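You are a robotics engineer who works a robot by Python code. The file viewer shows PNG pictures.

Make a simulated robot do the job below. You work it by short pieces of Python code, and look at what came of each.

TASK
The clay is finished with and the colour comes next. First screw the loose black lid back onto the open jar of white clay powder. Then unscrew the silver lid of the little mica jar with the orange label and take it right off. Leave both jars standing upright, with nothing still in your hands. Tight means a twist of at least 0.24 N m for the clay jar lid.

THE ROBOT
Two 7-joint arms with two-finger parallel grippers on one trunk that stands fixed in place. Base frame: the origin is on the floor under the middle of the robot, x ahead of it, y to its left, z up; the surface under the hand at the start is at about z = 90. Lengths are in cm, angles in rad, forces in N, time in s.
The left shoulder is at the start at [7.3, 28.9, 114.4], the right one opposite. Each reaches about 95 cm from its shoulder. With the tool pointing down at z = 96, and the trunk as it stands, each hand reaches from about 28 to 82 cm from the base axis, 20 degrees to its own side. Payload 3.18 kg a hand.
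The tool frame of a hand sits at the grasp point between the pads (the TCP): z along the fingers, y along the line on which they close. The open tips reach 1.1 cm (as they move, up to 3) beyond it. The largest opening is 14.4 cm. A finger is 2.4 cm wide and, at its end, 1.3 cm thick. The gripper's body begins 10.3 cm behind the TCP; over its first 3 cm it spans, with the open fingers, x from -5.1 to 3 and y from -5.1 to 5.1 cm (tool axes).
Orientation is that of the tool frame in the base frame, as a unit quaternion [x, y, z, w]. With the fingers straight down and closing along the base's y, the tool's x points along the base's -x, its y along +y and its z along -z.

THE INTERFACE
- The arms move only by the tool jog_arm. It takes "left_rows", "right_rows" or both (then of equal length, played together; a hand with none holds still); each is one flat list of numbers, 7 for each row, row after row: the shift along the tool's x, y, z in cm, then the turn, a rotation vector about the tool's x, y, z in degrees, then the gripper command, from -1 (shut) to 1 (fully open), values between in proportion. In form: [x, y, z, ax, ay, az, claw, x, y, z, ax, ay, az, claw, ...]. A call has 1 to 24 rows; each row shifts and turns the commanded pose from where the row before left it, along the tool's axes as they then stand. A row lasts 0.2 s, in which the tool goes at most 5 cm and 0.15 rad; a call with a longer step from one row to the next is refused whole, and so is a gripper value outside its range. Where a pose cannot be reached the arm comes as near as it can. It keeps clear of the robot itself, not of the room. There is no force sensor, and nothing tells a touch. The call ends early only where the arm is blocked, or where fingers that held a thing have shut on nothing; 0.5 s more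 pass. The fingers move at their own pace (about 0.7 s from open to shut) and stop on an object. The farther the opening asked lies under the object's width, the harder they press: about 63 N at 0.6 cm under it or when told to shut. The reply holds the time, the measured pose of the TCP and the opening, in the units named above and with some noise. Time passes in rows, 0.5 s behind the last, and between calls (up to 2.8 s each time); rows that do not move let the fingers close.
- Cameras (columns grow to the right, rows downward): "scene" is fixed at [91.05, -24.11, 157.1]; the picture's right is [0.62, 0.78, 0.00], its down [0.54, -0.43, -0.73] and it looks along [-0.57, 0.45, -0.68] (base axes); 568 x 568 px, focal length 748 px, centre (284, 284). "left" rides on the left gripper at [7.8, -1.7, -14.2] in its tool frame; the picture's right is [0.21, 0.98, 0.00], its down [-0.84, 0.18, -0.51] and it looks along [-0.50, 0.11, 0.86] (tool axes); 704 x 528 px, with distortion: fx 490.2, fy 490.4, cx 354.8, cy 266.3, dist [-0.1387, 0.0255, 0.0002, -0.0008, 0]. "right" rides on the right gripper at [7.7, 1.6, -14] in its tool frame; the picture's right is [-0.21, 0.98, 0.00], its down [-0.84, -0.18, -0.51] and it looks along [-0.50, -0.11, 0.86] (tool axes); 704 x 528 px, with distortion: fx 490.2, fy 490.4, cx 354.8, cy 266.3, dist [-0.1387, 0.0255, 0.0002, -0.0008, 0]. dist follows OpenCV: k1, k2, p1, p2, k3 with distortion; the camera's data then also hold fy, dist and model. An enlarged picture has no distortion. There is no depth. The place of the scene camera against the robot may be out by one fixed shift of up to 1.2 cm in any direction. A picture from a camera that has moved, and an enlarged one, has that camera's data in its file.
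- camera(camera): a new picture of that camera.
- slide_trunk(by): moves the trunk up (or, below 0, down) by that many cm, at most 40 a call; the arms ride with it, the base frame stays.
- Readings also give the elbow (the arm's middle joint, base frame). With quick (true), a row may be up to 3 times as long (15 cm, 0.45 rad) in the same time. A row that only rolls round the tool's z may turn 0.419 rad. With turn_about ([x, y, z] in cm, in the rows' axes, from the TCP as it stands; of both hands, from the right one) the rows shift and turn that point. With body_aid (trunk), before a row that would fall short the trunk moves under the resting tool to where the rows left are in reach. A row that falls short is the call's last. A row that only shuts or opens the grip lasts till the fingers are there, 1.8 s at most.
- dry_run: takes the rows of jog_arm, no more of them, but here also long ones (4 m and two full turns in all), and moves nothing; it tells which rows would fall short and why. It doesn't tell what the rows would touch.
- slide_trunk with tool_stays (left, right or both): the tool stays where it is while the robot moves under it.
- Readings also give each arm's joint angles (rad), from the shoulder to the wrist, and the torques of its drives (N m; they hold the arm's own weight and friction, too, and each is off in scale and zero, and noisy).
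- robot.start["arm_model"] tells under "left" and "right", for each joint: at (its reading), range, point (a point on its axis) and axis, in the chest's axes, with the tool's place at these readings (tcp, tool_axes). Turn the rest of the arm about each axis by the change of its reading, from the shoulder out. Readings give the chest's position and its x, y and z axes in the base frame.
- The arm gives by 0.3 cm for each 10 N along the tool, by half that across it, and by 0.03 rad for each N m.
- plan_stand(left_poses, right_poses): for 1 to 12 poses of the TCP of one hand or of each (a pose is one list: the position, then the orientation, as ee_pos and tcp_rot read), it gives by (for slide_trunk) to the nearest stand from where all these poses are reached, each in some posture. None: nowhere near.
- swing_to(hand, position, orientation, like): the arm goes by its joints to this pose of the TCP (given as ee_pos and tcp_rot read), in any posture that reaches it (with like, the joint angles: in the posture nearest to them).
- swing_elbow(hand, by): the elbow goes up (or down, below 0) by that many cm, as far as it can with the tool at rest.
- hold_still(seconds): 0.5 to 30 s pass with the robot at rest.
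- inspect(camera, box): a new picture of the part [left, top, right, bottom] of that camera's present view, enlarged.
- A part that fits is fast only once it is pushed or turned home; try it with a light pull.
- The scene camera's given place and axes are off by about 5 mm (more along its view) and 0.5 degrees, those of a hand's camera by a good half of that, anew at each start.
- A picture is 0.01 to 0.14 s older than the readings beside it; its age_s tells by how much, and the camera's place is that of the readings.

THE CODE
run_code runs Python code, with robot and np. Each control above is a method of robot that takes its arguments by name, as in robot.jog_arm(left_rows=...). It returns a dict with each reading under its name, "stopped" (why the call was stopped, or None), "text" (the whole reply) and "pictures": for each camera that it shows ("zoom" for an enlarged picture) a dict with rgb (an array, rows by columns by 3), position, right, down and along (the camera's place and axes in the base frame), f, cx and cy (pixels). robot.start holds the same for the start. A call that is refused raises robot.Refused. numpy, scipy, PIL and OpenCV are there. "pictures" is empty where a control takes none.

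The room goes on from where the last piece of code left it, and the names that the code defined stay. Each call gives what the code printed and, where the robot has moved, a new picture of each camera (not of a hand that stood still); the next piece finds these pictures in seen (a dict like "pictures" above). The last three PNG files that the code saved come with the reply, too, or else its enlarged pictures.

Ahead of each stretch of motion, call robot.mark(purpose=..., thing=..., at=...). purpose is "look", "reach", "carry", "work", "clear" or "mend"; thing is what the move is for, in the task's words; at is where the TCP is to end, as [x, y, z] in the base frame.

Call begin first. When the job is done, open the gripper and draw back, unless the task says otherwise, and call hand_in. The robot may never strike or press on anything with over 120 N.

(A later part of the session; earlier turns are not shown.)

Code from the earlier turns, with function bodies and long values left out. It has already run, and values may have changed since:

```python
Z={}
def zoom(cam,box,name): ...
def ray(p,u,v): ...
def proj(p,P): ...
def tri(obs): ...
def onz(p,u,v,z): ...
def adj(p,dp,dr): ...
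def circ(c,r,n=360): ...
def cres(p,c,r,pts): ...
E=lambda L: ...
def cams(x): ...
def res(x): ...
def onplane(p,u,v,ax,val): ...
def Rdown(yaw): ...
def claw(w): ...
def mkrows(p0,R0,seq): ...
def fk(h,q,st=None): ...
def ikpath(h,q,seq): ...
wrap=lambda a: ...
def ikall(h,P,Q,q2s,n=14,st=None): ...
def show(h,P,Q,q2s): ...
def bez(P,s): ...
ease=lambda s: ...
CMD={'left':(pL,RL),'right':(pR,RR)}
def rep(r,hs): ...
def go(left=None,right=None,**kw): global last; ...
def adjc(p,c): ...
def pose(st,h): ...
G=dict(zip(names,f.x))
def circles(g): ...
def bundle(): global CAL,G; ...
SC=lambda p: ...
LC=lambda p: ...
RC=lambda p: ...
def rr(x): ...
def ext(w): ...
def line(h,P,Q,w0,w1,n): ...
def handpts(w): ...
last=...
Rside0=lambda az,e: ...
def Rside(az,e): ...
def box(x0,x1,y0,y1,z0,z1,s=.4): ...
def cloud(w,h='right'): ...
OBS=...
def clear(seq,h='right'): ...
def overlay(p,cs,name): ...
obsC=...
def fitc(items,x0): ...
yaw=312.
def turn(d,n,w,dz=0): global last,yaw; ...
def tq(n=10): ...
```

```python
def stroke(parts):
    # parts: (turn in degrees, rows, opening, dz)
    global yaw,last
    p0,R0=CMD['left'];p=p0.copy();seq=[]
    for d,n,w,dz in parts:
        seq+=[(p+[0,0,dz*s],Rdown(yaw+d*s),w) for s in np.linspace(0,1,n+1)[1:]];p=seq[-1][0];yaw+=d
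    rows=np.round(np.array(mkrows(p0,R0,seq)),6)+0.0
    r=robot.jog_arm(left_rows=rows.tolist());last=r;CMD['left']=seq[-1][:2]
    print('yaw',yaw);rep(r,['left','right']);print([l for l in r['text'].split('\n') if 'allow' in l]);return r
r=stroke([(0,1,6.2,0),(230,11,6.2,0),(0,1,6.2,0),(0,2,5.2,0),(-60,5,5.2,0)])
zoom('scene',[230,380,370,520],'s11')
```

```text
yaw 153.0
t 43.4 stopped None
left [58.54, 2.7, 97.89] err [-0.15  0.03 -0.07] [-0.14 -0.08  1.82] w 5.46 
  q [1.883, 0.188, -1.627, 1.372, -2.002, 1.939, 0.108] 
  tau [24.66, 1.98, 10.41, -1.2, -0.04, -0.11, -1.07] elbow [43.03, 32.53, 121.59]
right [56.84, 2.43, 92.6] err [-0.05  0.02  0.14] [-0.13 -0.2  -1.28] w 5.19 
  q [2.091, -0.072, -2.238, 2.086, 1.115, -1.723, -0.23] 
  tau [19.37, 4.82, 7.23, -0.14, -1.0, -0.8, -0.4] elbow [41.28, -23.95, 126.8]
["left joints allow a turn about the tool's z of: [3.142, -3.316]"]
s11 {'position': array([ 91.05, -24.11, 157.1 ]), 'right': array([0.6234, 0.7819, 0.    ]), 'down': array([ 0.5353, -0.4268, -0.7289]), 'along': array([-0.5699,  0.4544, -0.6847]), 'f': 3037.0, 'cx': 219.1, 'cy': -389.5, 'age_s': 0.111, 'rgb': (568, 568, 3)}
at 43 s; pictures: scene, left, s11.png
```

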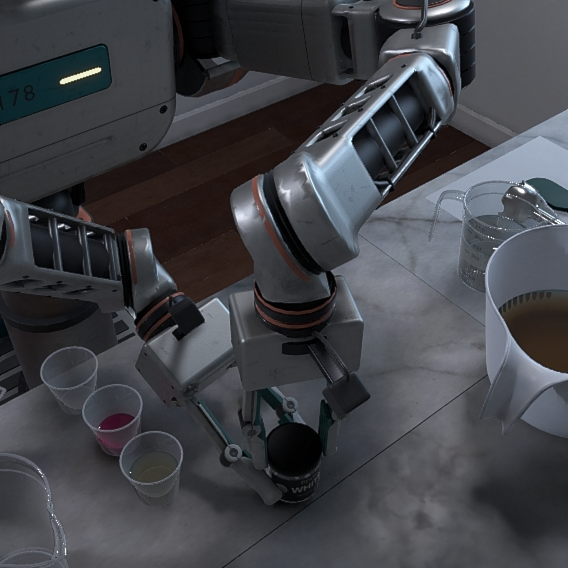

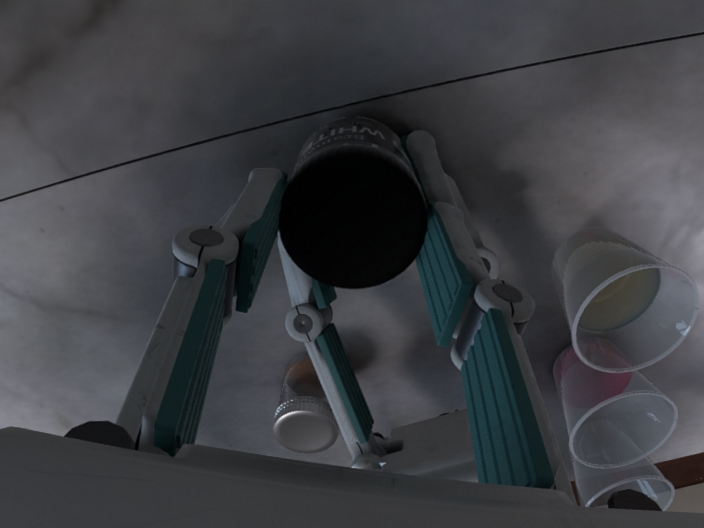

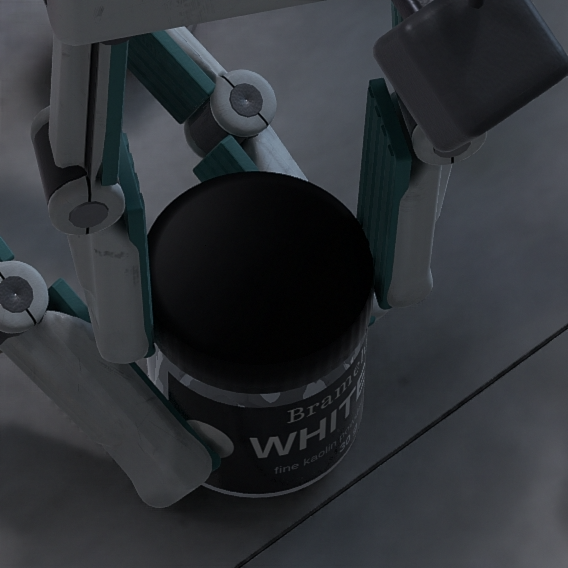

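```python
st11=last
zoom('right',[170,20,570,320],'r11');zoom('scene',[235,435,305,505],'s11b')
from scipy.spatial import cKDTree
def gap(pl,Rl,wl,pr,Rr,wr):
    A=pl+Rl.apply(cloud(wl,'left'));B=pr+Rr.apply(cloud(wr,'right'));d,i=cKDTree(B).query(A);k=d.argmin();return round(float(d[k]),2),A[k].round(1)
print(gap(*pose(last,'left'),5.46,*pose(last,'right'),5.19))
zoom('left',[250,340,370,470],'l11_mica')
```

```text
r11 {'position': array([ 48.03,  -0.49, 105.44]), 'right': array([ 0.0419, -0.9818, -0.1852]), 'down': array([-0.8409,  0.0655, -0.5373]), 'along': array([ 0.5396,  0.1783, -0.8228]), 'f': 807.4, 'cx': 323.3, 'cy': 433.7, 'age_s': 0.024, 'rgb': (525, 704, 3)}
s11b {'position': array([ 91.05, -24.11, 157.1 ]), 'right': array([0.6234, 0.7819, 0.    ]), 'down': array([ 0.5353, -0.4268, -0.7289]), 'along': array([-0.5699,  0.4544, -0.6847]), 'f': 6073.9, 'cx': 397.6, 'cy': -1225.3, 'age_s': 0.111, 'rgb': (568, 568, 3)}
(0.3, array([56. , -0.6, 95.1]))
l11_mica {'position': array([ 66.22,   0.78, 112.1 ]), 'right': array([-0.2292, -0.9734,  0.0026]), 'down': array([-0.8403,  0.1992,  0.5041]), 'along': array([-0.4912,  0.1134, -0.8637]), 'f': 1891.0, 'cx': 529.9, 'cy': -285.1, 'age_s': 0.037, 'rgb': (525, 704, 3)}
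at 43 s; pictures: r11.png, s11b.png, l11_mica.png
```

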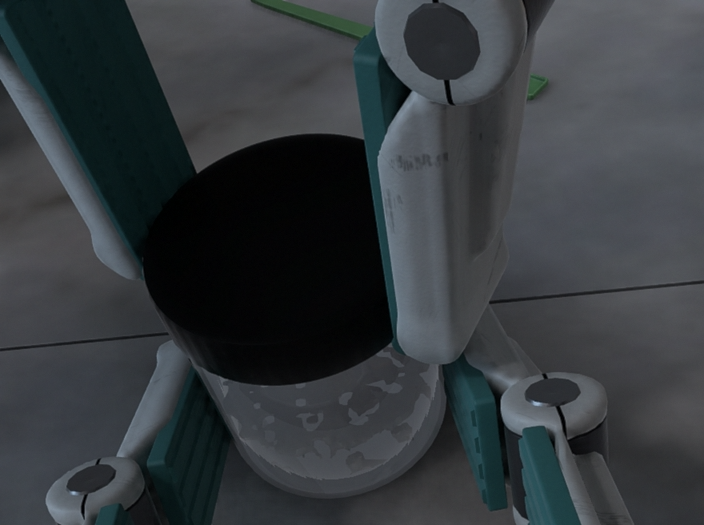

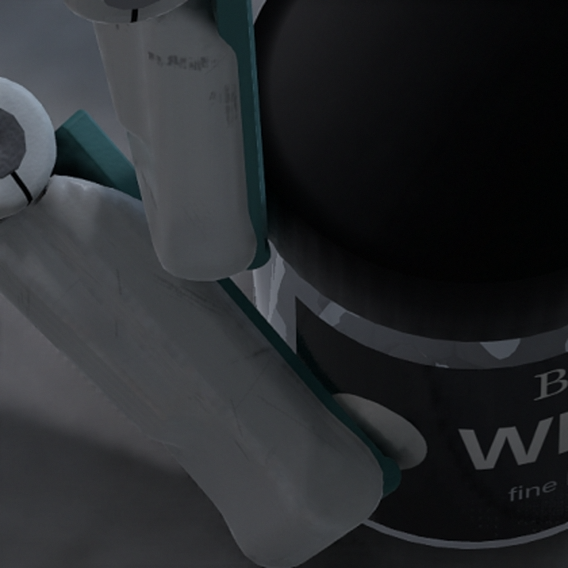

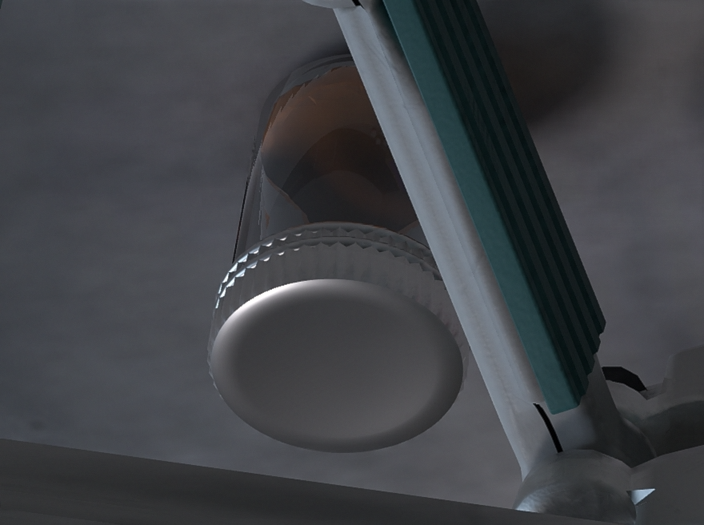

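```python
obsC+=[('l11_mica','mtop',[(330,279),(211,368),(463,365),(345,452),(250,303),(420,306),(250,424),(430,424)]),('l11_mica','mlb',[(335,222),(280,233),(400,233)]),('l11_mica','mbot',[(335,54),(300,66)])]
bundle();cc=circles(G)
M=np.array([G['mx'],G['my']]);OBS['mica']=(M[0],M[1],1.76,94.8);OBS['clay']=(58.6,2.67,2.76,96.1)
Q2=Rside(25,17.5);C2=np.r_[M,91.42]
pr,Rr=CMD['right'];C1=pr+Rr.apply([0,0,2.3]);pl,Rl=CMD['left']
seqR=[];seqL=[]
for i in range(1,25):
    s=np.clip((i-3)/19,0,1);u=ease(s);k=ease(np.clip((u-.15)/.7,0,1))
    R=Rside(9.3+15.7*k,26-8.5*k)
    c=bez([C1,C1+[-2.5,-.5,7],C1+[-3.5,-.5,8.5],C2+[-1,-.3,8.5],C2+[-1.2,-.56,7],C2],u)
    seqR.append((c-R.apply([0,0,2.3]),R,7.3 if u<.5 else 7.3-1.8*(u-.5)*2))
    s=i/24
    p=bez([pl,pl+[0,0,10],pl+[0,0,10],np.r_[M,109],np.r_[M+[.12,-.03],100]],.7*s+.3*ease(s))
    seqL.append((p,Rdown(153-178*np.clip((i-2)/22,0,1)),6.4 if s<.5 else 6.4-2*(s-.5)*2))
print(clear(seqR),clear(seqL,'left'))
print([gap(*a,*b)[0] for a,b in zip(seqL,seqR)])
print(robot.dry_run(left_rows=mkrows(pl,Rl,seqL),right_rows=mkrows(pr,Rr,seqR))['text'])
sl=seqL[1::2]+[(np.r_[M,96.9],Rdown(a),4) for a in(-25,-35,20,80,140,200,260,290,300,310,320,330)]
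print(robot.dry_run(left_rows=mkrows(pl,Rl,sl),right_rows=mkrows(pr,Rr,seqR[1::2]+[seqR[-1]]*12))['text'])
print([gap(np.r_[M,96.9],Rdown(a),w,seqR[-1][0],Q2,3.1)[0] for a,w in((-25,4.4),(-25,3.4),(-10,3.4),(25,3.4),(70,3.4),(85,3.4))])
```

```text
86.37364811652502 233 4.154496869392962
zt 89.85(0.03), cx 58.65(0.02), cy 2.66(0.02), cz 95.71(0.02), cr 2.36(0.02), crb 2.58(0.02), mx 46.98(0.02), my 7.83(0.02), mz 94.67(0.03), mr 1.67(0.01), mzl 93.75(0.08), mrl 1.76(0.05), mrb 1.49(0.02), lx 71.40(0.02), ly 12.62(0.02), lz 90.99(0.04), lr 2.71(0.01), lrb 2.75(0.02), e8 2.62(0.05), e14 1.10(0.03), hw 1.19(0.01), ax 60.35(0.04), ay 5.94(0.04)
[[ 3.2610e-01  2.8230e-01  1.0996e+00 -2.0000e-03 -8.0000e-03  5.0000e-04]
 [ 5.1300e-02  1.3630e-01  7.4800e-02  2.8000e-03  8.0000e-04 -5.3000e-03]
 [-1.7470e-01 -1.1300e-02 -9.0060e-01 -7.0000e-04  3.1000e-03  6.0000e-04]]
{'clay': 0.82, 'mica': 0.56, 'cupY': 1.72, 'cupP': 0.83, 'cupE': 3.06, 'table': 0.12} {'clay': 0.5, 'mica': 2.34, 'cupY': 6.04, 'cupP': 9.0, 'cupE': 9.0, 'table': 6.39}
[1.68, 2.58, 3.53, 4.22, 4.4, 4.46, 4.26, 4.06, 3.69, 3.52, 3.67, 4.06, 4.6, 5.14, 5.55, 5.91, 6.3, 6.64, 6.7, 6.4, 5.95, 5.12, 4.17, 3.29]
every row is in reach
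every row is in reach
[0.28, 0.43, 0.42, 0.86, 0.39, 0.46]
at 43 s; pictures: scene
```

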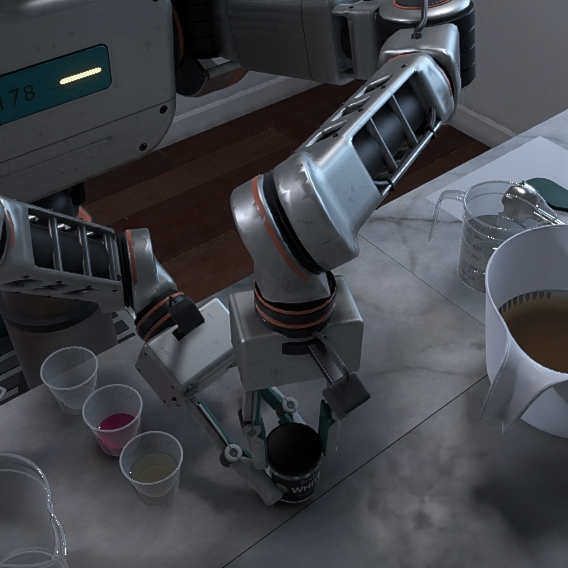

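```python
print([clear([s])['mica'] for s in seqR]);print([clear([s])['clay'] for s in seqR])
print([round(float(s[0][2]),1) for s in seqR]);print([round(float(s[0][2]),1) for s in seqL])
```

```text
[0.56, 0.56, 0.56, 0.77, 1.14, 1.74, 2.23, 2.79, 3.28, 3.79, 3.68, 3.32, 2.87, 2.52, 1.9, 1.22, 1.02, 1.1, 1.09, 1.04, 1.0, 0.99, 0.99, 0.99]
[0.87, 0.87, 0.87, 0.88, 0.88, 0.87, 0.82, 0.87, 1.27, 1.92, 2.79, 3.82, 4.75, 5.54, 6.19, 6.59, 6.74, 6.82, 6.79, 6.69, 6.59, 6.56, 6.56, 6.56]
[92.5, 92.5, 92.5, 92.7, 93.5, 94.6, 95.8, 97.0, 98.1, 99.0, 99.5, 99.8, 99.7, 99.4, 98.7, 97.8, 96.7, 95.5, 94.2, 93.1, 92.4, 92.1, 92.1, 92.1]
[99.1, 100.3, 101.4, 102.5, 103.4, 104.3, 105.1, 105.7, 106.2, 106.7, 106.9, 107.1, 107.1, 107.0, 106.8, 106.5, 106.0, 105.5, 104.8, 103.9, 103.0, 102.1, 101.0, 100.0]
at 43 s; pictures: none, as the robot has not moved
```

```python
robot.mark(purpose="clear",thing="closed clay jar",at=[58.6,2.7,101])
r=stroke([(0,1,6.4,0)])
robot.mark(purpose="reach",thing="mica jar with the orange label and its silver lid",at=[47.0,7.8,96.9])
r=go(left=seqL,right=seqR);st12=last;print([l for l in r['text'].split('\n') if 'allow' in l])
zoom('right',[220,110,490,312],'r12');zoom('scene',[205,305,325,425],'s12');zoom('left',[240,100,470,272],'l12')
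```

```text
yaw 153.0
t 44.1 stopped None
left [58.5, 2.76, 97.91] err [-0.19  0.09 -0.05] [-0.11  0.03  0.29] w 6.36 
  q [1.885, 0.192, -1.628, 1.375, -1.998, 1.937, 0.084] 
  tau [24.94, 1.55, 10.77, -1.9, 0.12, -0.09, -0.07] elbow [43.15, 33.0, 121.81]
right [56.85, 2.39, 92.6] err [-0.04 -0.02  0.14] [-0.07 -0.    0.13] w 5.19 
  q [2.093, -0.054, -2.243, 2.101, 1.072, -1.695, -0.25] 
  tau [19.81, 2.74, 8.12, -1.13, -0.82, -0.92, 0.0] elbow [41.03, -24.38, 127.21]
["left joints allow a turn about the tool's z of: [3.142, -3.316]"]
t 49.4 stopped None
left [46.98, 7.9, 99.94] err [-0.12  0.1  -0.06] [-0.09  0.14 -0.18] w 4.55 
  q [2.08, 0.415, -1.726, 1.89, -1.768, 1.772, -2.7] 
  tau [19.6, 1.4, 10.43, -2.91, 0.0, -0.16, -0.06] elbow [39.08, 40.45, 127.57]
right [45.13, 6.94, 92.14] err [0.14 0.03 0.03] [-0.15  0.13 -0.02] w 5.5 
  q [1.918, -0.143, -2.218, 2.327, 0.988, -2.173, -0.033] 
  tau [17.29, 2.38, 8.06, 1.42, -0.93, -0.92, -0.04] elbow [42.38, -21.28, 121.04]
["left joints allow a turn about the tool's z of: [0.175, -6.283]", "right joints allow a turn about the tool's z of: [5.061, -0.175]"]
r12 {'position': array([ 35.59,   0.68, 103.6 ]), 'right': array([ 0.3549, -0.9137, -0.1982]), 'down': array([-0.7462, -0.1491, -0.6488]), 'along': array([ 0.5631,  0.3782, -0.7347]), 'f': 1245.2, 'cx': 351.1, 'cy': 407.3, 'age_s': 0.043, 'rgb': (525, 704, 3)}
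s12 {'position': array([ 91.05, -24.11, 157.1 ]), 'right': array([0.6234, 0.7819, 0.    ]), 'down': array([ 0.5353, -0.4268, -0.7289]), 'along': array([-0.5699,  0.4544, -0.6847]), 'f': 3543.1, 'cx': 373.9, 'cy': -99.4, 'age_s': 0.097, 'rgb': (568, 568, 3)}
l12 {'position': array([ 39.13,   9.68, 114.18]), 'right': array([ 0.2253,  0.9743, -0.0012]), 'down': array([ 0.8409, -0.1938,  0.5052]), 'along': array([ 0.492 , -0.1148, -0.863 ]), 'f': 1460.7, 'cx': 350.9, 'cy': 507.7, 'age_s': 0.022, 'rgb': (525, 704, 3)}
at 49 s; pictures: scene, right, left, r12.png, s12.png, l12.png
```

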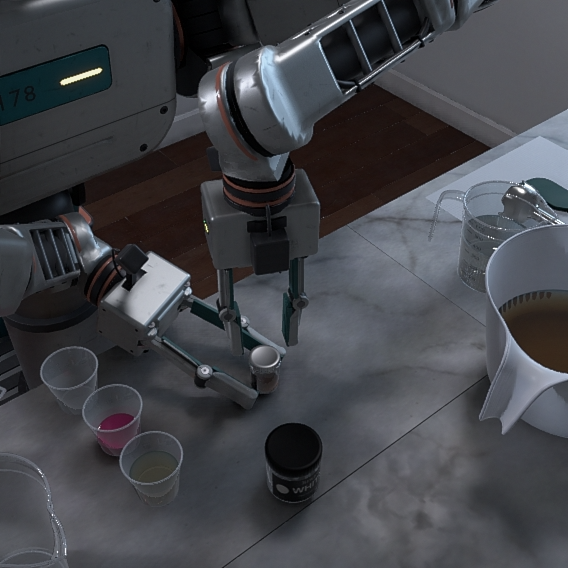

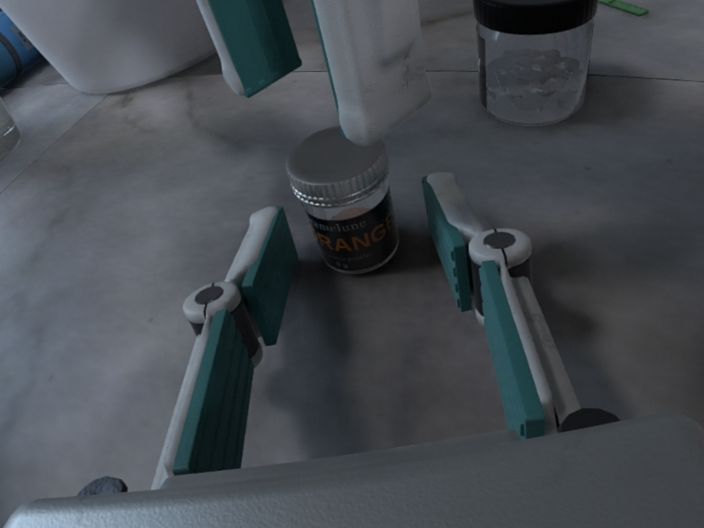

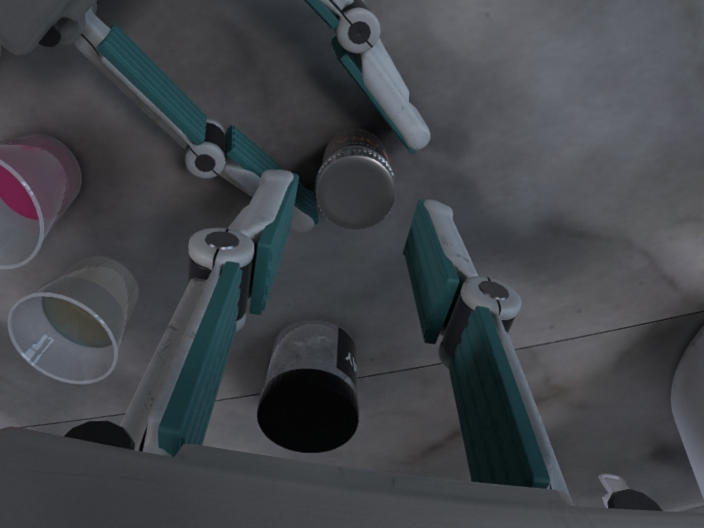

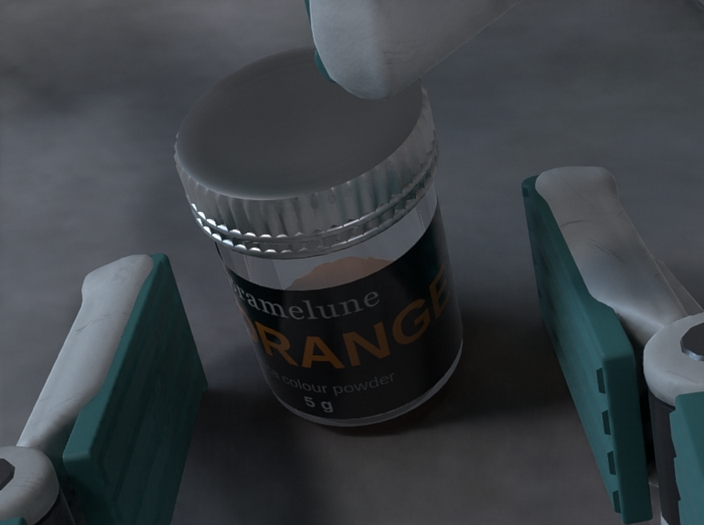

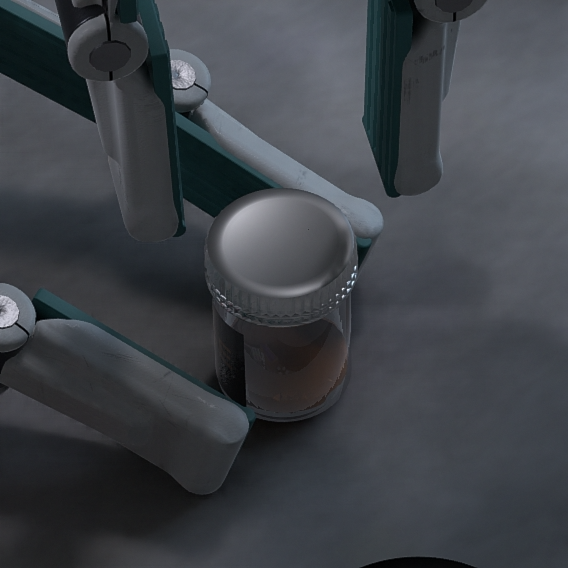

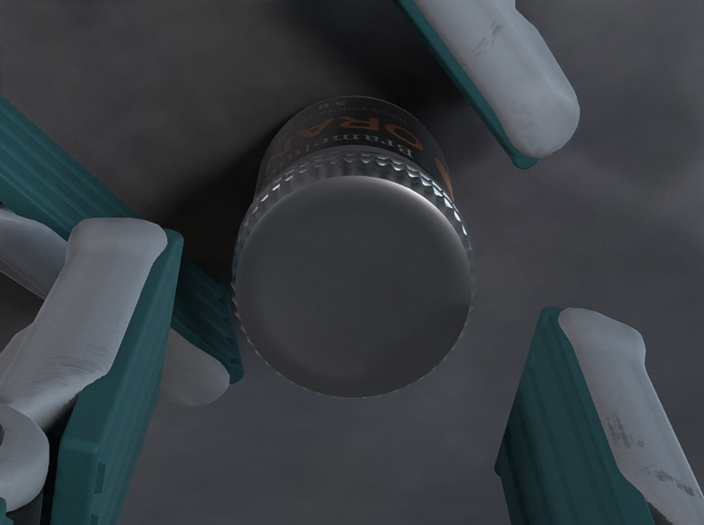

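```python
obsC+=[('l12','mtop',[(355,176),(236,287),(471,290),(355,396),(270,210),(440,210),(272,364),(440,364)]),('l12','mlb',[(355,151),(300,163),(410,163)]),
('r12','mtop',[(177,140),(270,197),(215,186),(340,183),(400,145),(220,80),(290,50)]),('r12','mlb',[(290,259),(235,251),(360,241),(410,208)]),('r12','mbot',[(350,427),(300,416),(410,410),(450,374)])]
bundle();cc=circles(G)
for h in('left','right'):
    p,R=pose(st12,h);print(h,R.inv().apply(np.array([G['mx'],G['my'],91.45 if h=='right' else G['mz']])-p).round(2))
overlay(RC(Z['r12']),[cc['mtop'],cc['mlb'],cc['mbot']],'o.png');overlay(LC(Z['l12']),[cc['mtop'],cc['mlb'],cc['mbot']],'o2.png')
zoom('right',[440,0,640,150],'r12c')
```

```text
107.21766233429508 259 4.244260768224517
zt 89.83(0.03), cx 58.62(0.02), cy 2.67(0.02), cz 95.74(0.02), cr 2.36(0.02), crb 2.57(0.02), mx 46.96(0.02), my 7.90(0.02), mz 94.73(0.02), mr 1.67(0.01), mzl 93.85(0.05), mrl 1.79(0.03), mrb 1.45(0.02), lx 71.41(0.02), ly 12.62(0.02), lz 91.04(0.04), lr 2.71(0.01), lrb 2.73(0.02), e8 2.53(0.04), e14 1.03(0.03), hw 1.19(0.01), ax 60.35(0.04), ay 5.96(0.04)
[[ 1.2290e-01  3.0660e-01  1.0472e+00 -9.0000e-04 -5.2000e-03  9.0000e-04]
 [-5.8000e-03  1.8170e-01  2.2200e-02  2.4000e-03  2.6000e-03 -1.8000e-03]
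 [-1.7530e-01  1.0200e-01 -9.2490e-01  2.4000e-03  3.6000e-03  1.8000e-03]]
left [0.01 0.   5.21]
right [-0.03 -0.1   2.18]
r12c {'position': array([ 35.59,   0.68, 103.6 ]), 'right': array([ 0.3549, -0.9137, -0.1982]), 'down': array([-0.7462, -0.1491, -0.6488]), 'along': array([ 0.5631,  0.3782, -0.7347]), 'f': 1463.0, 'cx': -246.7, 'cy': 876.1, 'age_s': 0.043, 'rgb': (525, 704, 3)}
at 49 s; pictures: o.png, o2.png, r12c.png
```

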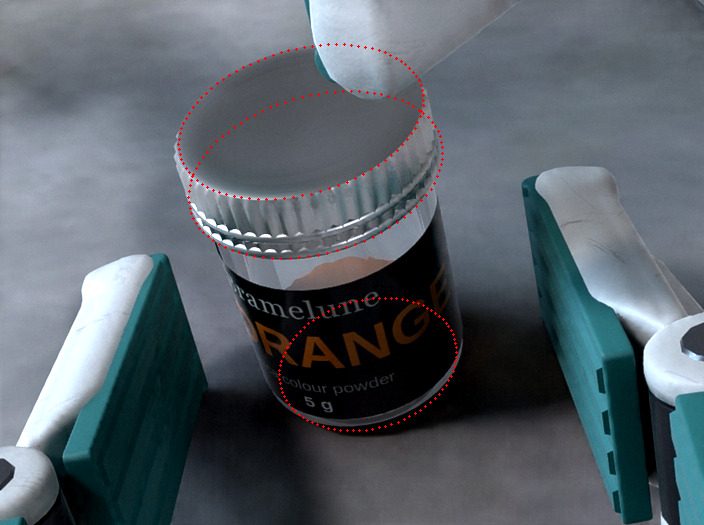

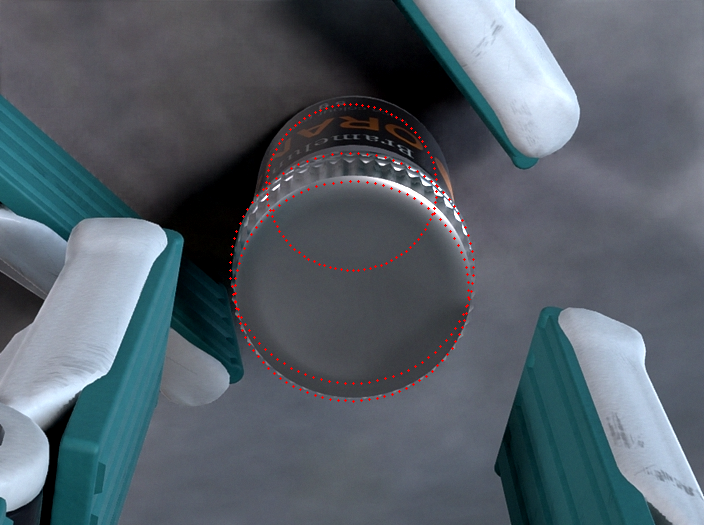

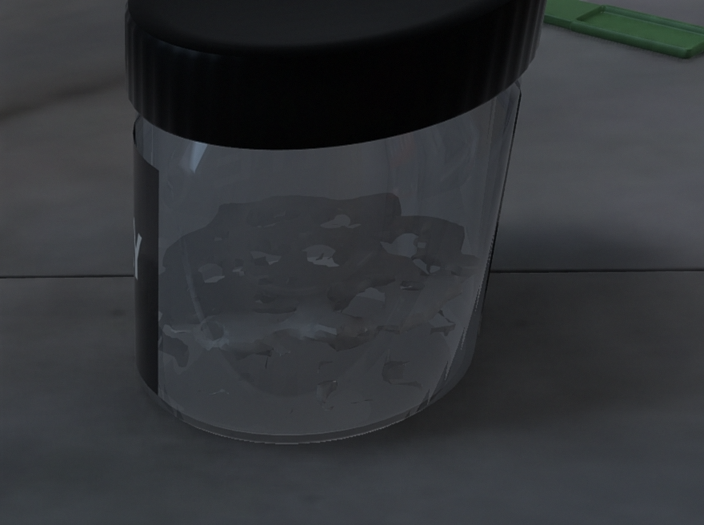

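```python
yaw=-25.
p,R=CMD['right'];p=p+R.apply([0,-.05,0]);pl,Rl=CMD['left']
sl=line('left',[pl[0]-.03,pl[1],96.98],Rl,4.4,4.4,5);sl+=[sl[-1],(sl[-1][0],Rl,3.0),(sl[-1][0],Rl,3.0)]
r=go(left=sl,right=[(p,R,w) for w in(4.3,3.4,2.55,2.55,2.55,2.55,2.55,2.55)]);st13=last
zoom('right',[220,90,490,292],'r13');zoom('scene',[215,320,315,420],'s13')
```

```text
t 51.5 stopped None
left [46.89, 7.92, 96.97] err [-0.18  0.12 -0.01] [ 0.02  0.11 -0.07] w 3.45 
  q [2.032, 0.415, -1.749, 1.913, -1.805, 1.724, -2.658] 
  tau [20.25, 2.16, 10.81, -2.56, 0.1, -0.04, -0.02] elbow [39.91, 40.78, 125.73]
right [45.13, 6.94, 92.14] err [ 0.16 -0.01  0.03] [-0.15  0.13 -0.02] w 3.19 
  q [1.918, -0.141, -2.218, 2.327, 0.988, -2.173, -0.033] 
  tau [15.87, 1.94, 8.14, 1.43, -0.98, -1.0, 0.0] elbow [42.38, -21.28, 121.04]
r13 {'position': array([ 35.6 ,   0.69, 103.6 ]), 'right': array([ 0.3548, -0.9137, -0.1982]), 'down': array([-0.7464, -0.1491, -0.6486]), 'along': array([ 0.563 ,  0.3781, -0.7348]), 'f': 1239.1, 'cx': 350.9, 'cy': 459.0, 'age_s': 0.044, 'rgb': (525, 704, 3)}
s13 {'position': array([ 91.05, -24.11, 157.1 ]), 'right': array([0.6234, 0.7819, 0.    ]), 'down': array([ 0.5353, -0.4268, -0.7289]), 'along': array([-0.5699,  0.4544, -0.6847]), 'f': 4251.7, 'cx': 391.9, 'cy': -204.5, 'age_s': 0.065, 'rgb': (568, 568, 3)}
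at 52 s; pictures: scene, right, left, r13.png, s13.png
```

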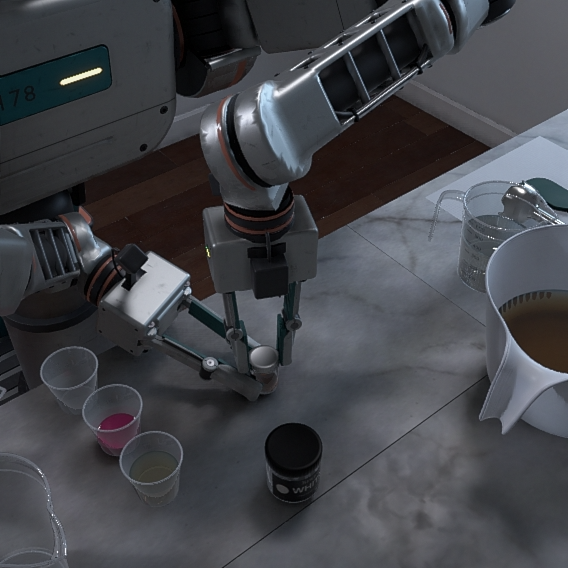

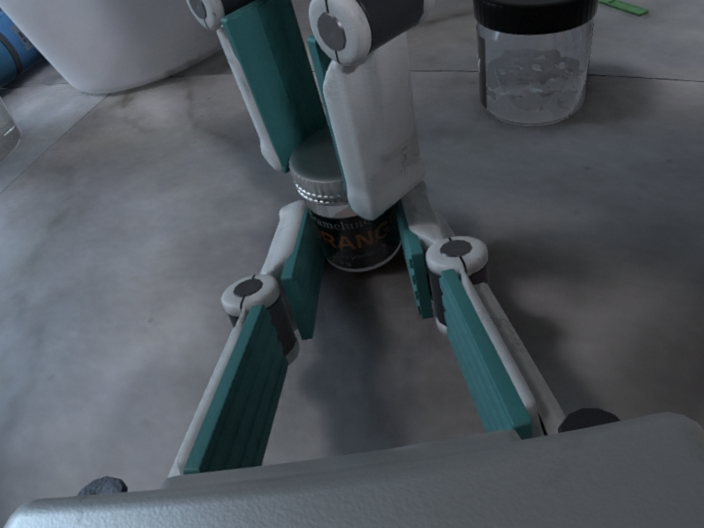

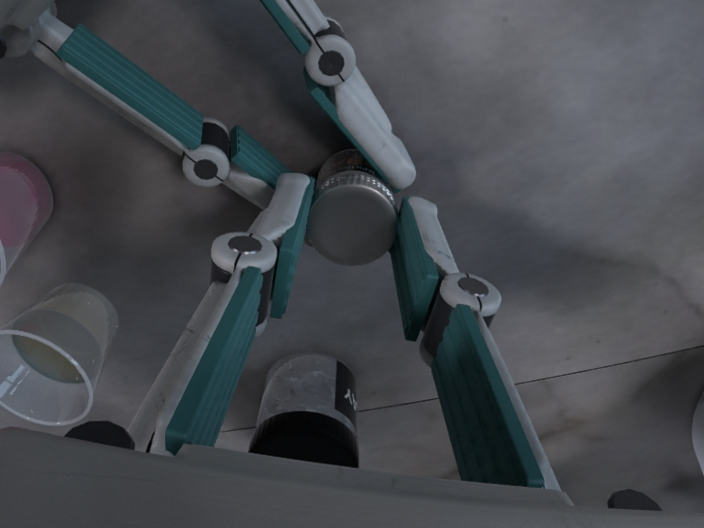

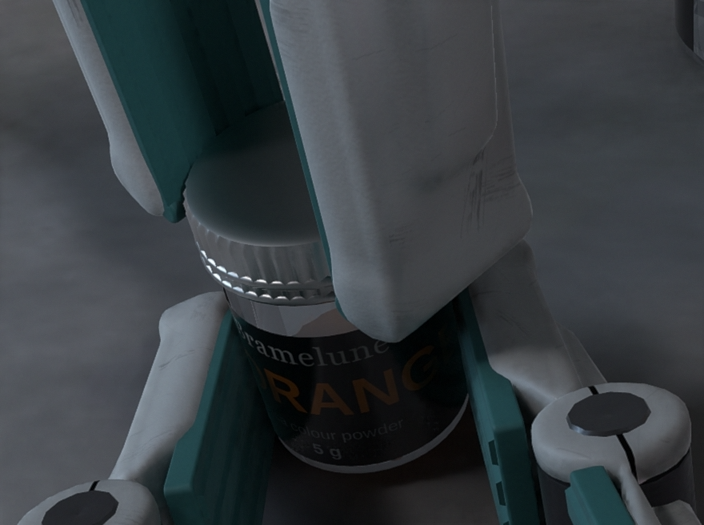

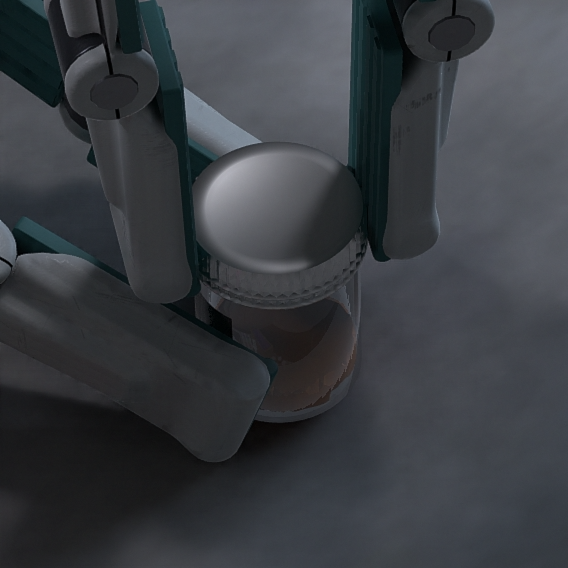

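```python
robot.mark(purpose="work",thing="unscrew the silver lid of the mica jar",at=[46.9,7.9,97.3])
r=stroke([(64,8,3.0,.14)])
zoom('right',[220,90,490,292],'r14');zoom('scene',[215,320,315,420],'s14')
```

```text
yaw 39.0
t 53.7 stopped None
left [46.93, 7.86, 97.02] err [-0.14  0.06 -0.1 ] [-0.11 -0.04  0.05] w 3.45 
  q [1.958, 0.424, -1.667, 1.915, -1.897, 1.817, -1.559] 
  tau [21.1, 1.56, 11.54, -2.79, 0.03, 0.18, 0.05] elbow [40.83, 40.81, 123.37]
right [45.12, 6.99, 92.16] err [0.15 0.04 0.05] [-0.06  0.15  0.05] w 3.19 
  q [1.918, -0.143, -2.22, 2.325, 0.984, -2.168, -0.035] 
  tau [15.05, 2.16, 6.81, 1.39, -0.41, -0.47, 0.01] elbow [42.45, -21.08, 121.26]
["left joints allow a turn about the tool's z of: [1.396, -5.061]"]
r14 {'position': array([ 35.61,   0.72, 103.62]), 'right': array([ 0.3562, -0.9131, -0.1986]), 'down': array([-0.7468, -0.1503, -0.6479]), 'along': array([ 0.5616,  0.3791, -0.7354]), 'f': 1239.1, 'cx': 350.9, 'cy': 459.0, 'age_s': 0.028, 'rgb': (525, 704, 3)}
s14 {'position': array([ 91.05, -24.11, 157.1 ]), 'right': array([0.6234, 0.7819, 0.    ]), 'down': array([ 0.5353, -0.4268, -0.7289]), 'along': array([-0.5699,  0.4544, -0.6847]), 'f': 4251.7, 'cx': 391.9, 'cy': -204.5, 'age_s': 0.082, 'rgb': (568, 568, 3)}
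at 54 s; pictures: scene, left, r14.png, s14.png
```

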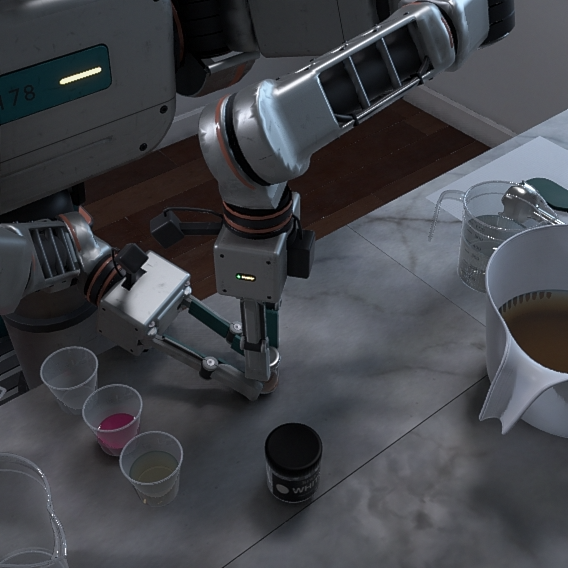

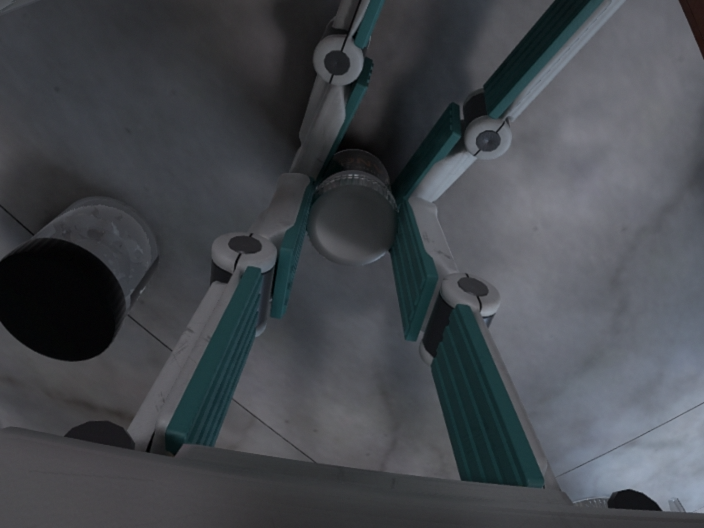

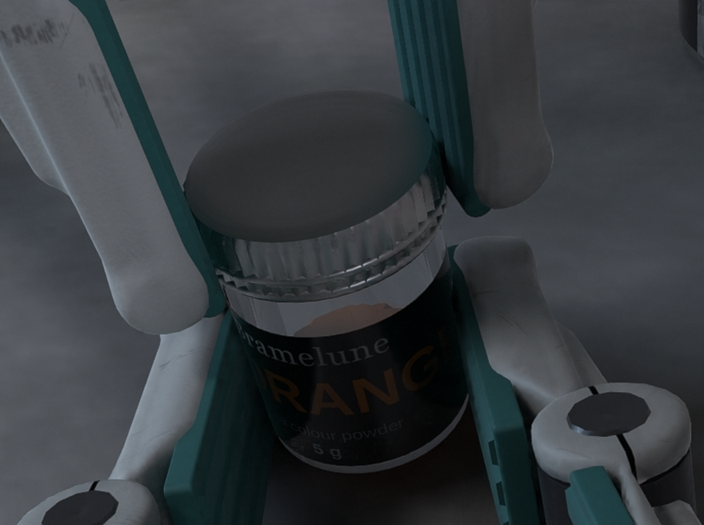

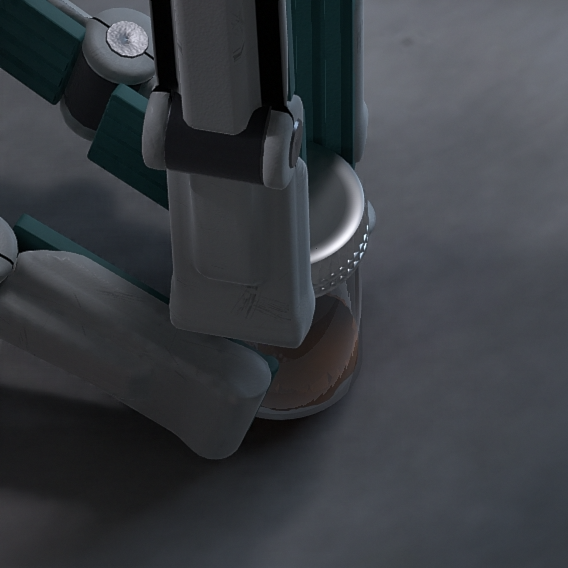

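```python
p,R=CMD['left']
print(robot.dry_run(left_rows=mkrows(p,R,[(p+[0,0,.25*s],Rdown(yaw+280*s),3) for s in np.linspace(0,1,15)[1:]]))['text'])
r=stroke([(112,6,3.0,0),(8,1,3.0,.14),(152,8,3.0,0),(8,1,3.0,.2)])
zoom('right',[220,90,490,292],'r15');zoom('scene',[215,320,315,420],'s15')
```

```text
every row is in reach
yaw 319.0
t 57.3 stopped None
left [46.94, 7.95, 97.35] err [-0.13  0.15 -0.11] [ 0.04  0.11 -0.11] w 3.45 
  q [1.553, 0.37, -1.201, 1.909, -2.541, 2.477, 2.972] 
  tau [22.18, 0.05, 12.33, 0.21, 0.04, 0.01, 0.05] elbow [42.09, 39.39, 111.01]
right [44.93, 6.96, 92.15] err [-0.04  0.01  0.04] [ 0.04  0.01 -0.04] w 3.19 
  q [1.915, -0.143, -2.22, 2.325, 0.986, -2.176, -0.031] 
  tau [15.38, 2.57, 6.7, 1.74, -0.49, -0.06, 0.01] elbow [42.41, -21.28, 120.49]
["left joints allow a turn about the tool's z of: [6.283, -0.175]"]
r15 {'position': array([ 35.57,   0.73, 103.64]), 'right': array([ 0.3562, -0.9129, -0.1992]), 'down': array([-0.743 , -0.1474, -0.6529]), 'along': array([ 0.5667,  0.3807, -0.7308]), 'f': 1239.1, 'cx': 350.9, 'cy': 459.0, 'age_s': 0.047, 'rgb': (525, 704, 3)}
s15 {'position': array([ 91.05, -24.11, 157.1 ]), 'right': array([0.6234, 0.7819, 0.    ]), 'down': array([ 0.5353, -0.4268, -0.7289]), 'along': array([-0.5699,  0.4544, -0.6847]), 'f': 4251.7, 'cx': 391.9, 'cy': -204.5, 'age_s': 0.067, 'rgb': (568, 568, 3)}
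at 57 s; pictures: scene, left, r15.png, s15.png
```

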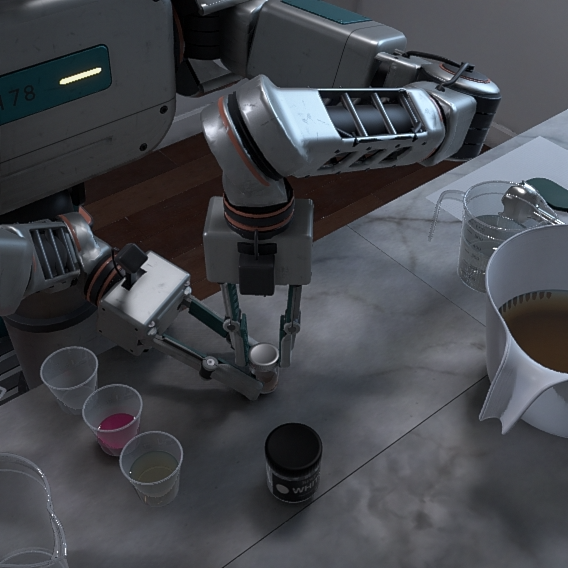

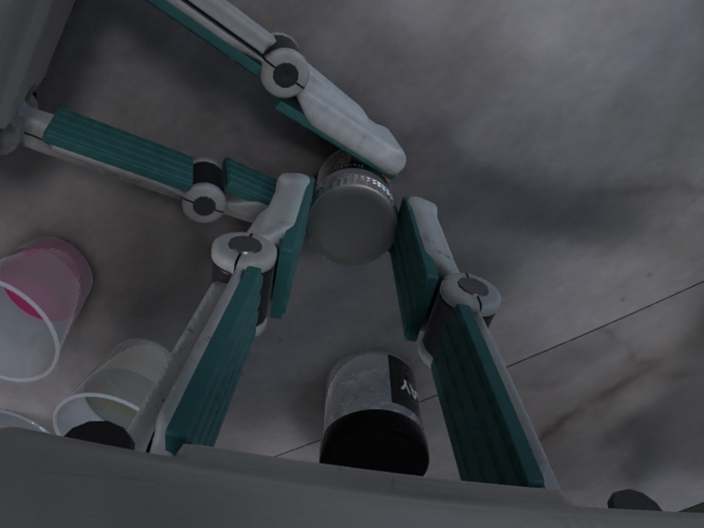

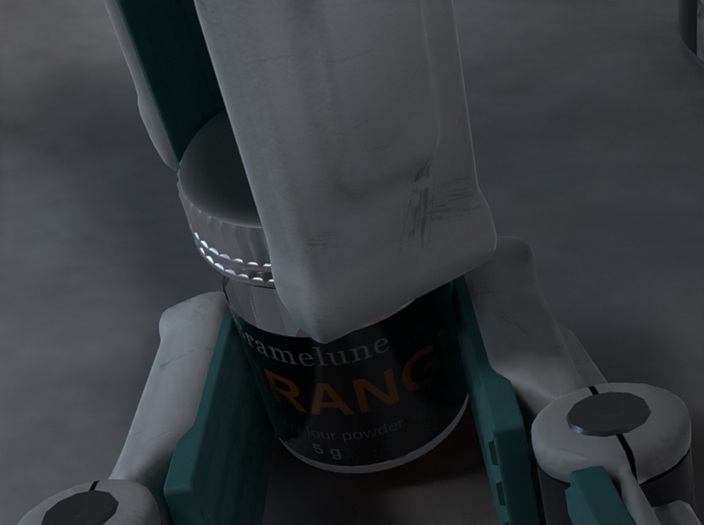

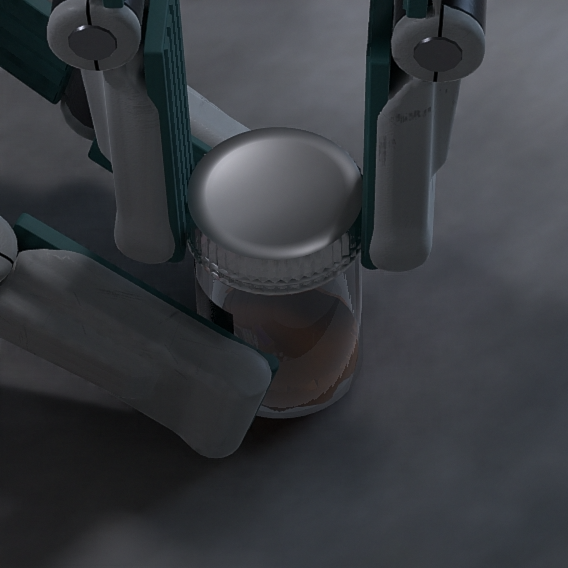

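```python
r=stroke([(0,1,4.3,0),(-8,1,4.3,-.18),(-200,9,4.3,0),(0,1,4.3,0),(0,2,3.05,0),(8,1,3.05,.16),(104,6,3.05,0),(8,1,3.05,.24)])
zoom('right',[220,90,490,292],'r16');zoom('scene',[215,320,315,420],'s16')
```

```text
yaw 231.0
t 63.3 stopped None
left [46.9, 8.04, 97.66] err [-0.17  0.24 -0.02] [-0.2   0.16 -0.18] w 3.45 
  q [1.747, 0.421, -1.41, 1.909, -2.185, 2.136, 1.653] 
  tau [20.75, 0.85, 11.06, -1.06, 0.2, 0.24, 0.0] elbow [41.6, 40.77, 117.08]
right [44.91, 7.11, 92.01] err [-0.06  0.16 -0.1 ] [-0.15  0.13 -0.02] w 3.19 
  q [1.916, -0.145, -2.22, 2.325, 0.988, -2.175, -0.033] 
  tau [16.7, 1.83, 7.09, 1.4, -0.78, -0.99, -0.02] elbow [42.41, -21.28, 120.49]
["left joints allow a turn about the tool's z of: [4.712, -1.745]"]
r16 {'position': array([ 35.64,   0.75, 103.51]), 'right': array([ 0.3562, -0.9133, -0.1976]), 'down': array([-0.7455, -0.1503, -0.6493]), 'along': array([ 0.5633,  0.3786, -0.7345]), 'f': 1239.1, 'cx': 350.9, 'cy': 459.0, 'age_s': 0.049, 'rgb': (525, 704, 3)}
s16 {'position': array([ 91.05, -24.11, 157.1 ]), 'right': array([0.6234, 0.7819, 0.    ]), 'down': array([ 0.5353, -0.4268, -0.7289]), 'along': array([-0.5699,  0.4544, -0.6847]), 'f': 4251.7, 'cx': 391.9, 'cy': -204.5, 'age_s': 0.069, 'rgb': (568, 568, 3)}
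at 63 s; pictures: scene, left, r16.png, s16.png
```

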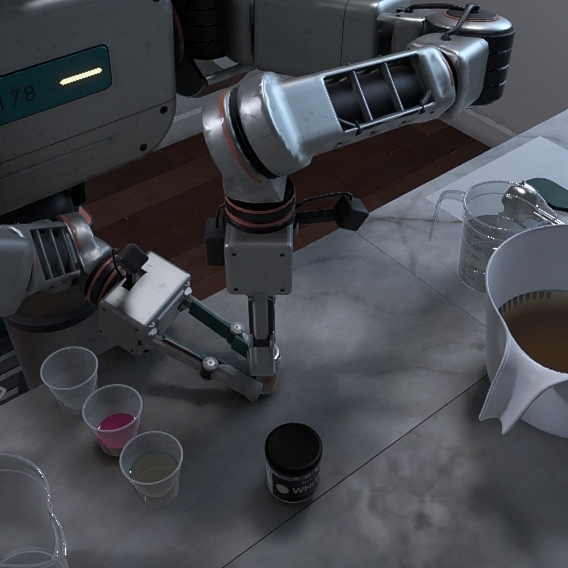

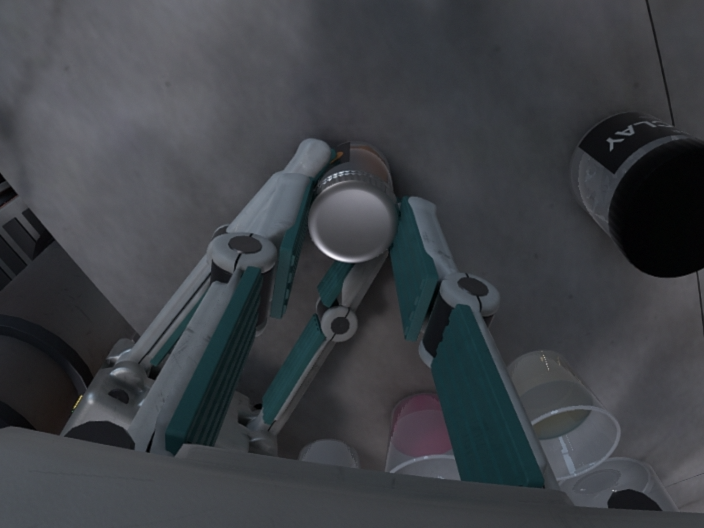

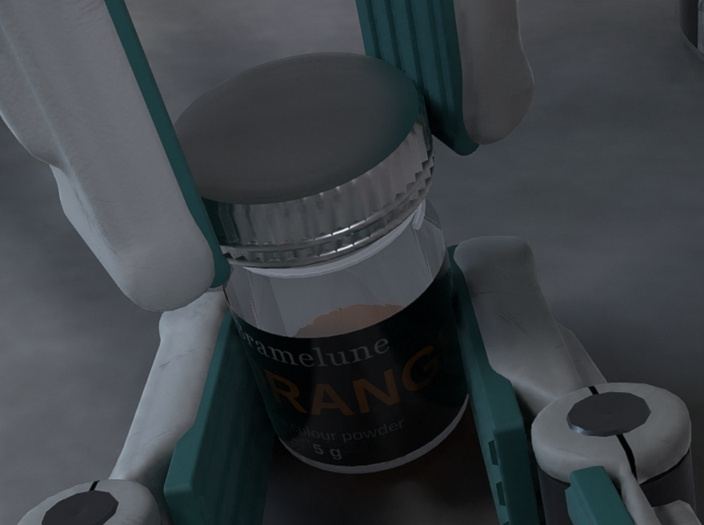

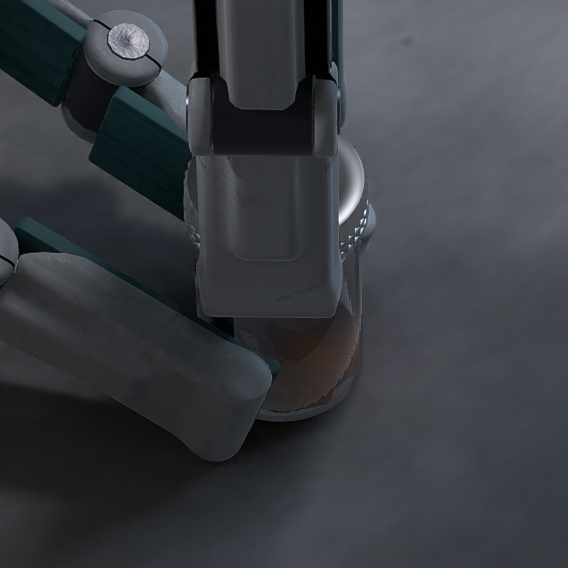

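```python
p,R=CMD['left'];T=np.array([49.5,16.5,93.04])
print('lid bottom',fitc([(RC(Z['r16']),0,1.76,[(290,267),(240,263),(360,247),(410,213)]),(RC(Z['r16']),.88,1.67,[(330,52),(250,68),(200,98),(400,74),(420,115),(340,187),(260,203)])],[46.9,8,94.5]),last['left_ee_pos'])
seqD=[(p+[0,0,.5],R,3.05),(p+[0,0,1.5],R,3.05)]
seqD+=[(bez([p+[0,0,1.5],p+[0,0,4],T+[0,0,9],T+[0,0,5],T],1-(1-s)**1.7),R,3.05) for s in np.linspace(0,1,13)[1:]]
print(clear(seqD[2:],'left'),robot.dry_run(left_rows=mkrows(p,R,seqD))['text'])
robot.mark(purpose="carry",thing="silver lid off the mica jar, onto the table",at=T.tolist())
r=go(left=seqD);rep(r,['right'])
zoom('scene',[230,280,400,450],'s17');zoom('right',[0,60,420,375],'r17')
```

```text
lid bottom (array([47.02,  7.92, 94.49]), np.float64(0.05)) [46.9, 8.04, 97.66]
{'clay': 7.14, 'mica': 2.53, 'cupY': 9.0, 'cupP': 9.0, 'cupE': 9.0, 'table': 0.08} every row is in reach
t 66.5 stopped None
left [49.27, 16.63, 93.09] err [-0.23  0.13  0.05] [ 0.15 -0.05  0.18] w 3.45 
  q [1.67, 0.644, -1.45, 1.97, -2.236, 2.072, 1.52] 
  tau [19.71, 1.65, 11.07, 0.11, -0.07, -0.17, -0.01] elbow [38.22, 48.24, 114.35]
t 66.5 stopped None
right [44.92, 7.1, 92.03] err [-0.05  0.15 -0.08] [-0.1   0.22 -0.13] w 3.19 
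  q [1.915, -0.143, -2.22, 2.325, 0.988, -2.173, -0.033] 
  tau [15.89, 1.9, 8.27, 1.56, -1.04, -1.03, 0.05] elbow [42.41, -21.28, 120.49]
s17 {'position': array([ 91.05, -24.11, 157.1 ]), 'right': array([0.6234, 0.7819, 0.    ]), 'down': array([ 0.5353, -0.4268, -0.7289]), 'along': array([-0.5699,  0.4544, -0.6847]), 'f': 2501.0, 'cx': 180.4, 'cy': 13.4, 'age_s': 0.087, 'rgb': (568, 568, 3)}
r17 {'position': array([ 35.65,   0.74, 103.52]), 'right': array([ 0.3554, -0.9135, -0.1981]), 'down': array([-0.7459, -0.1494, -0.6491]), 'along': array([ 0.5634,  0.3785, -0.7345]), 'f': 740.6, 'cx': 598.5, 'cy': 346.1, 'age_s': 0.034, 'rgb': (525, 704, 3)}
at 66 s; pictures: scene, left, s17.png, r17.png
```

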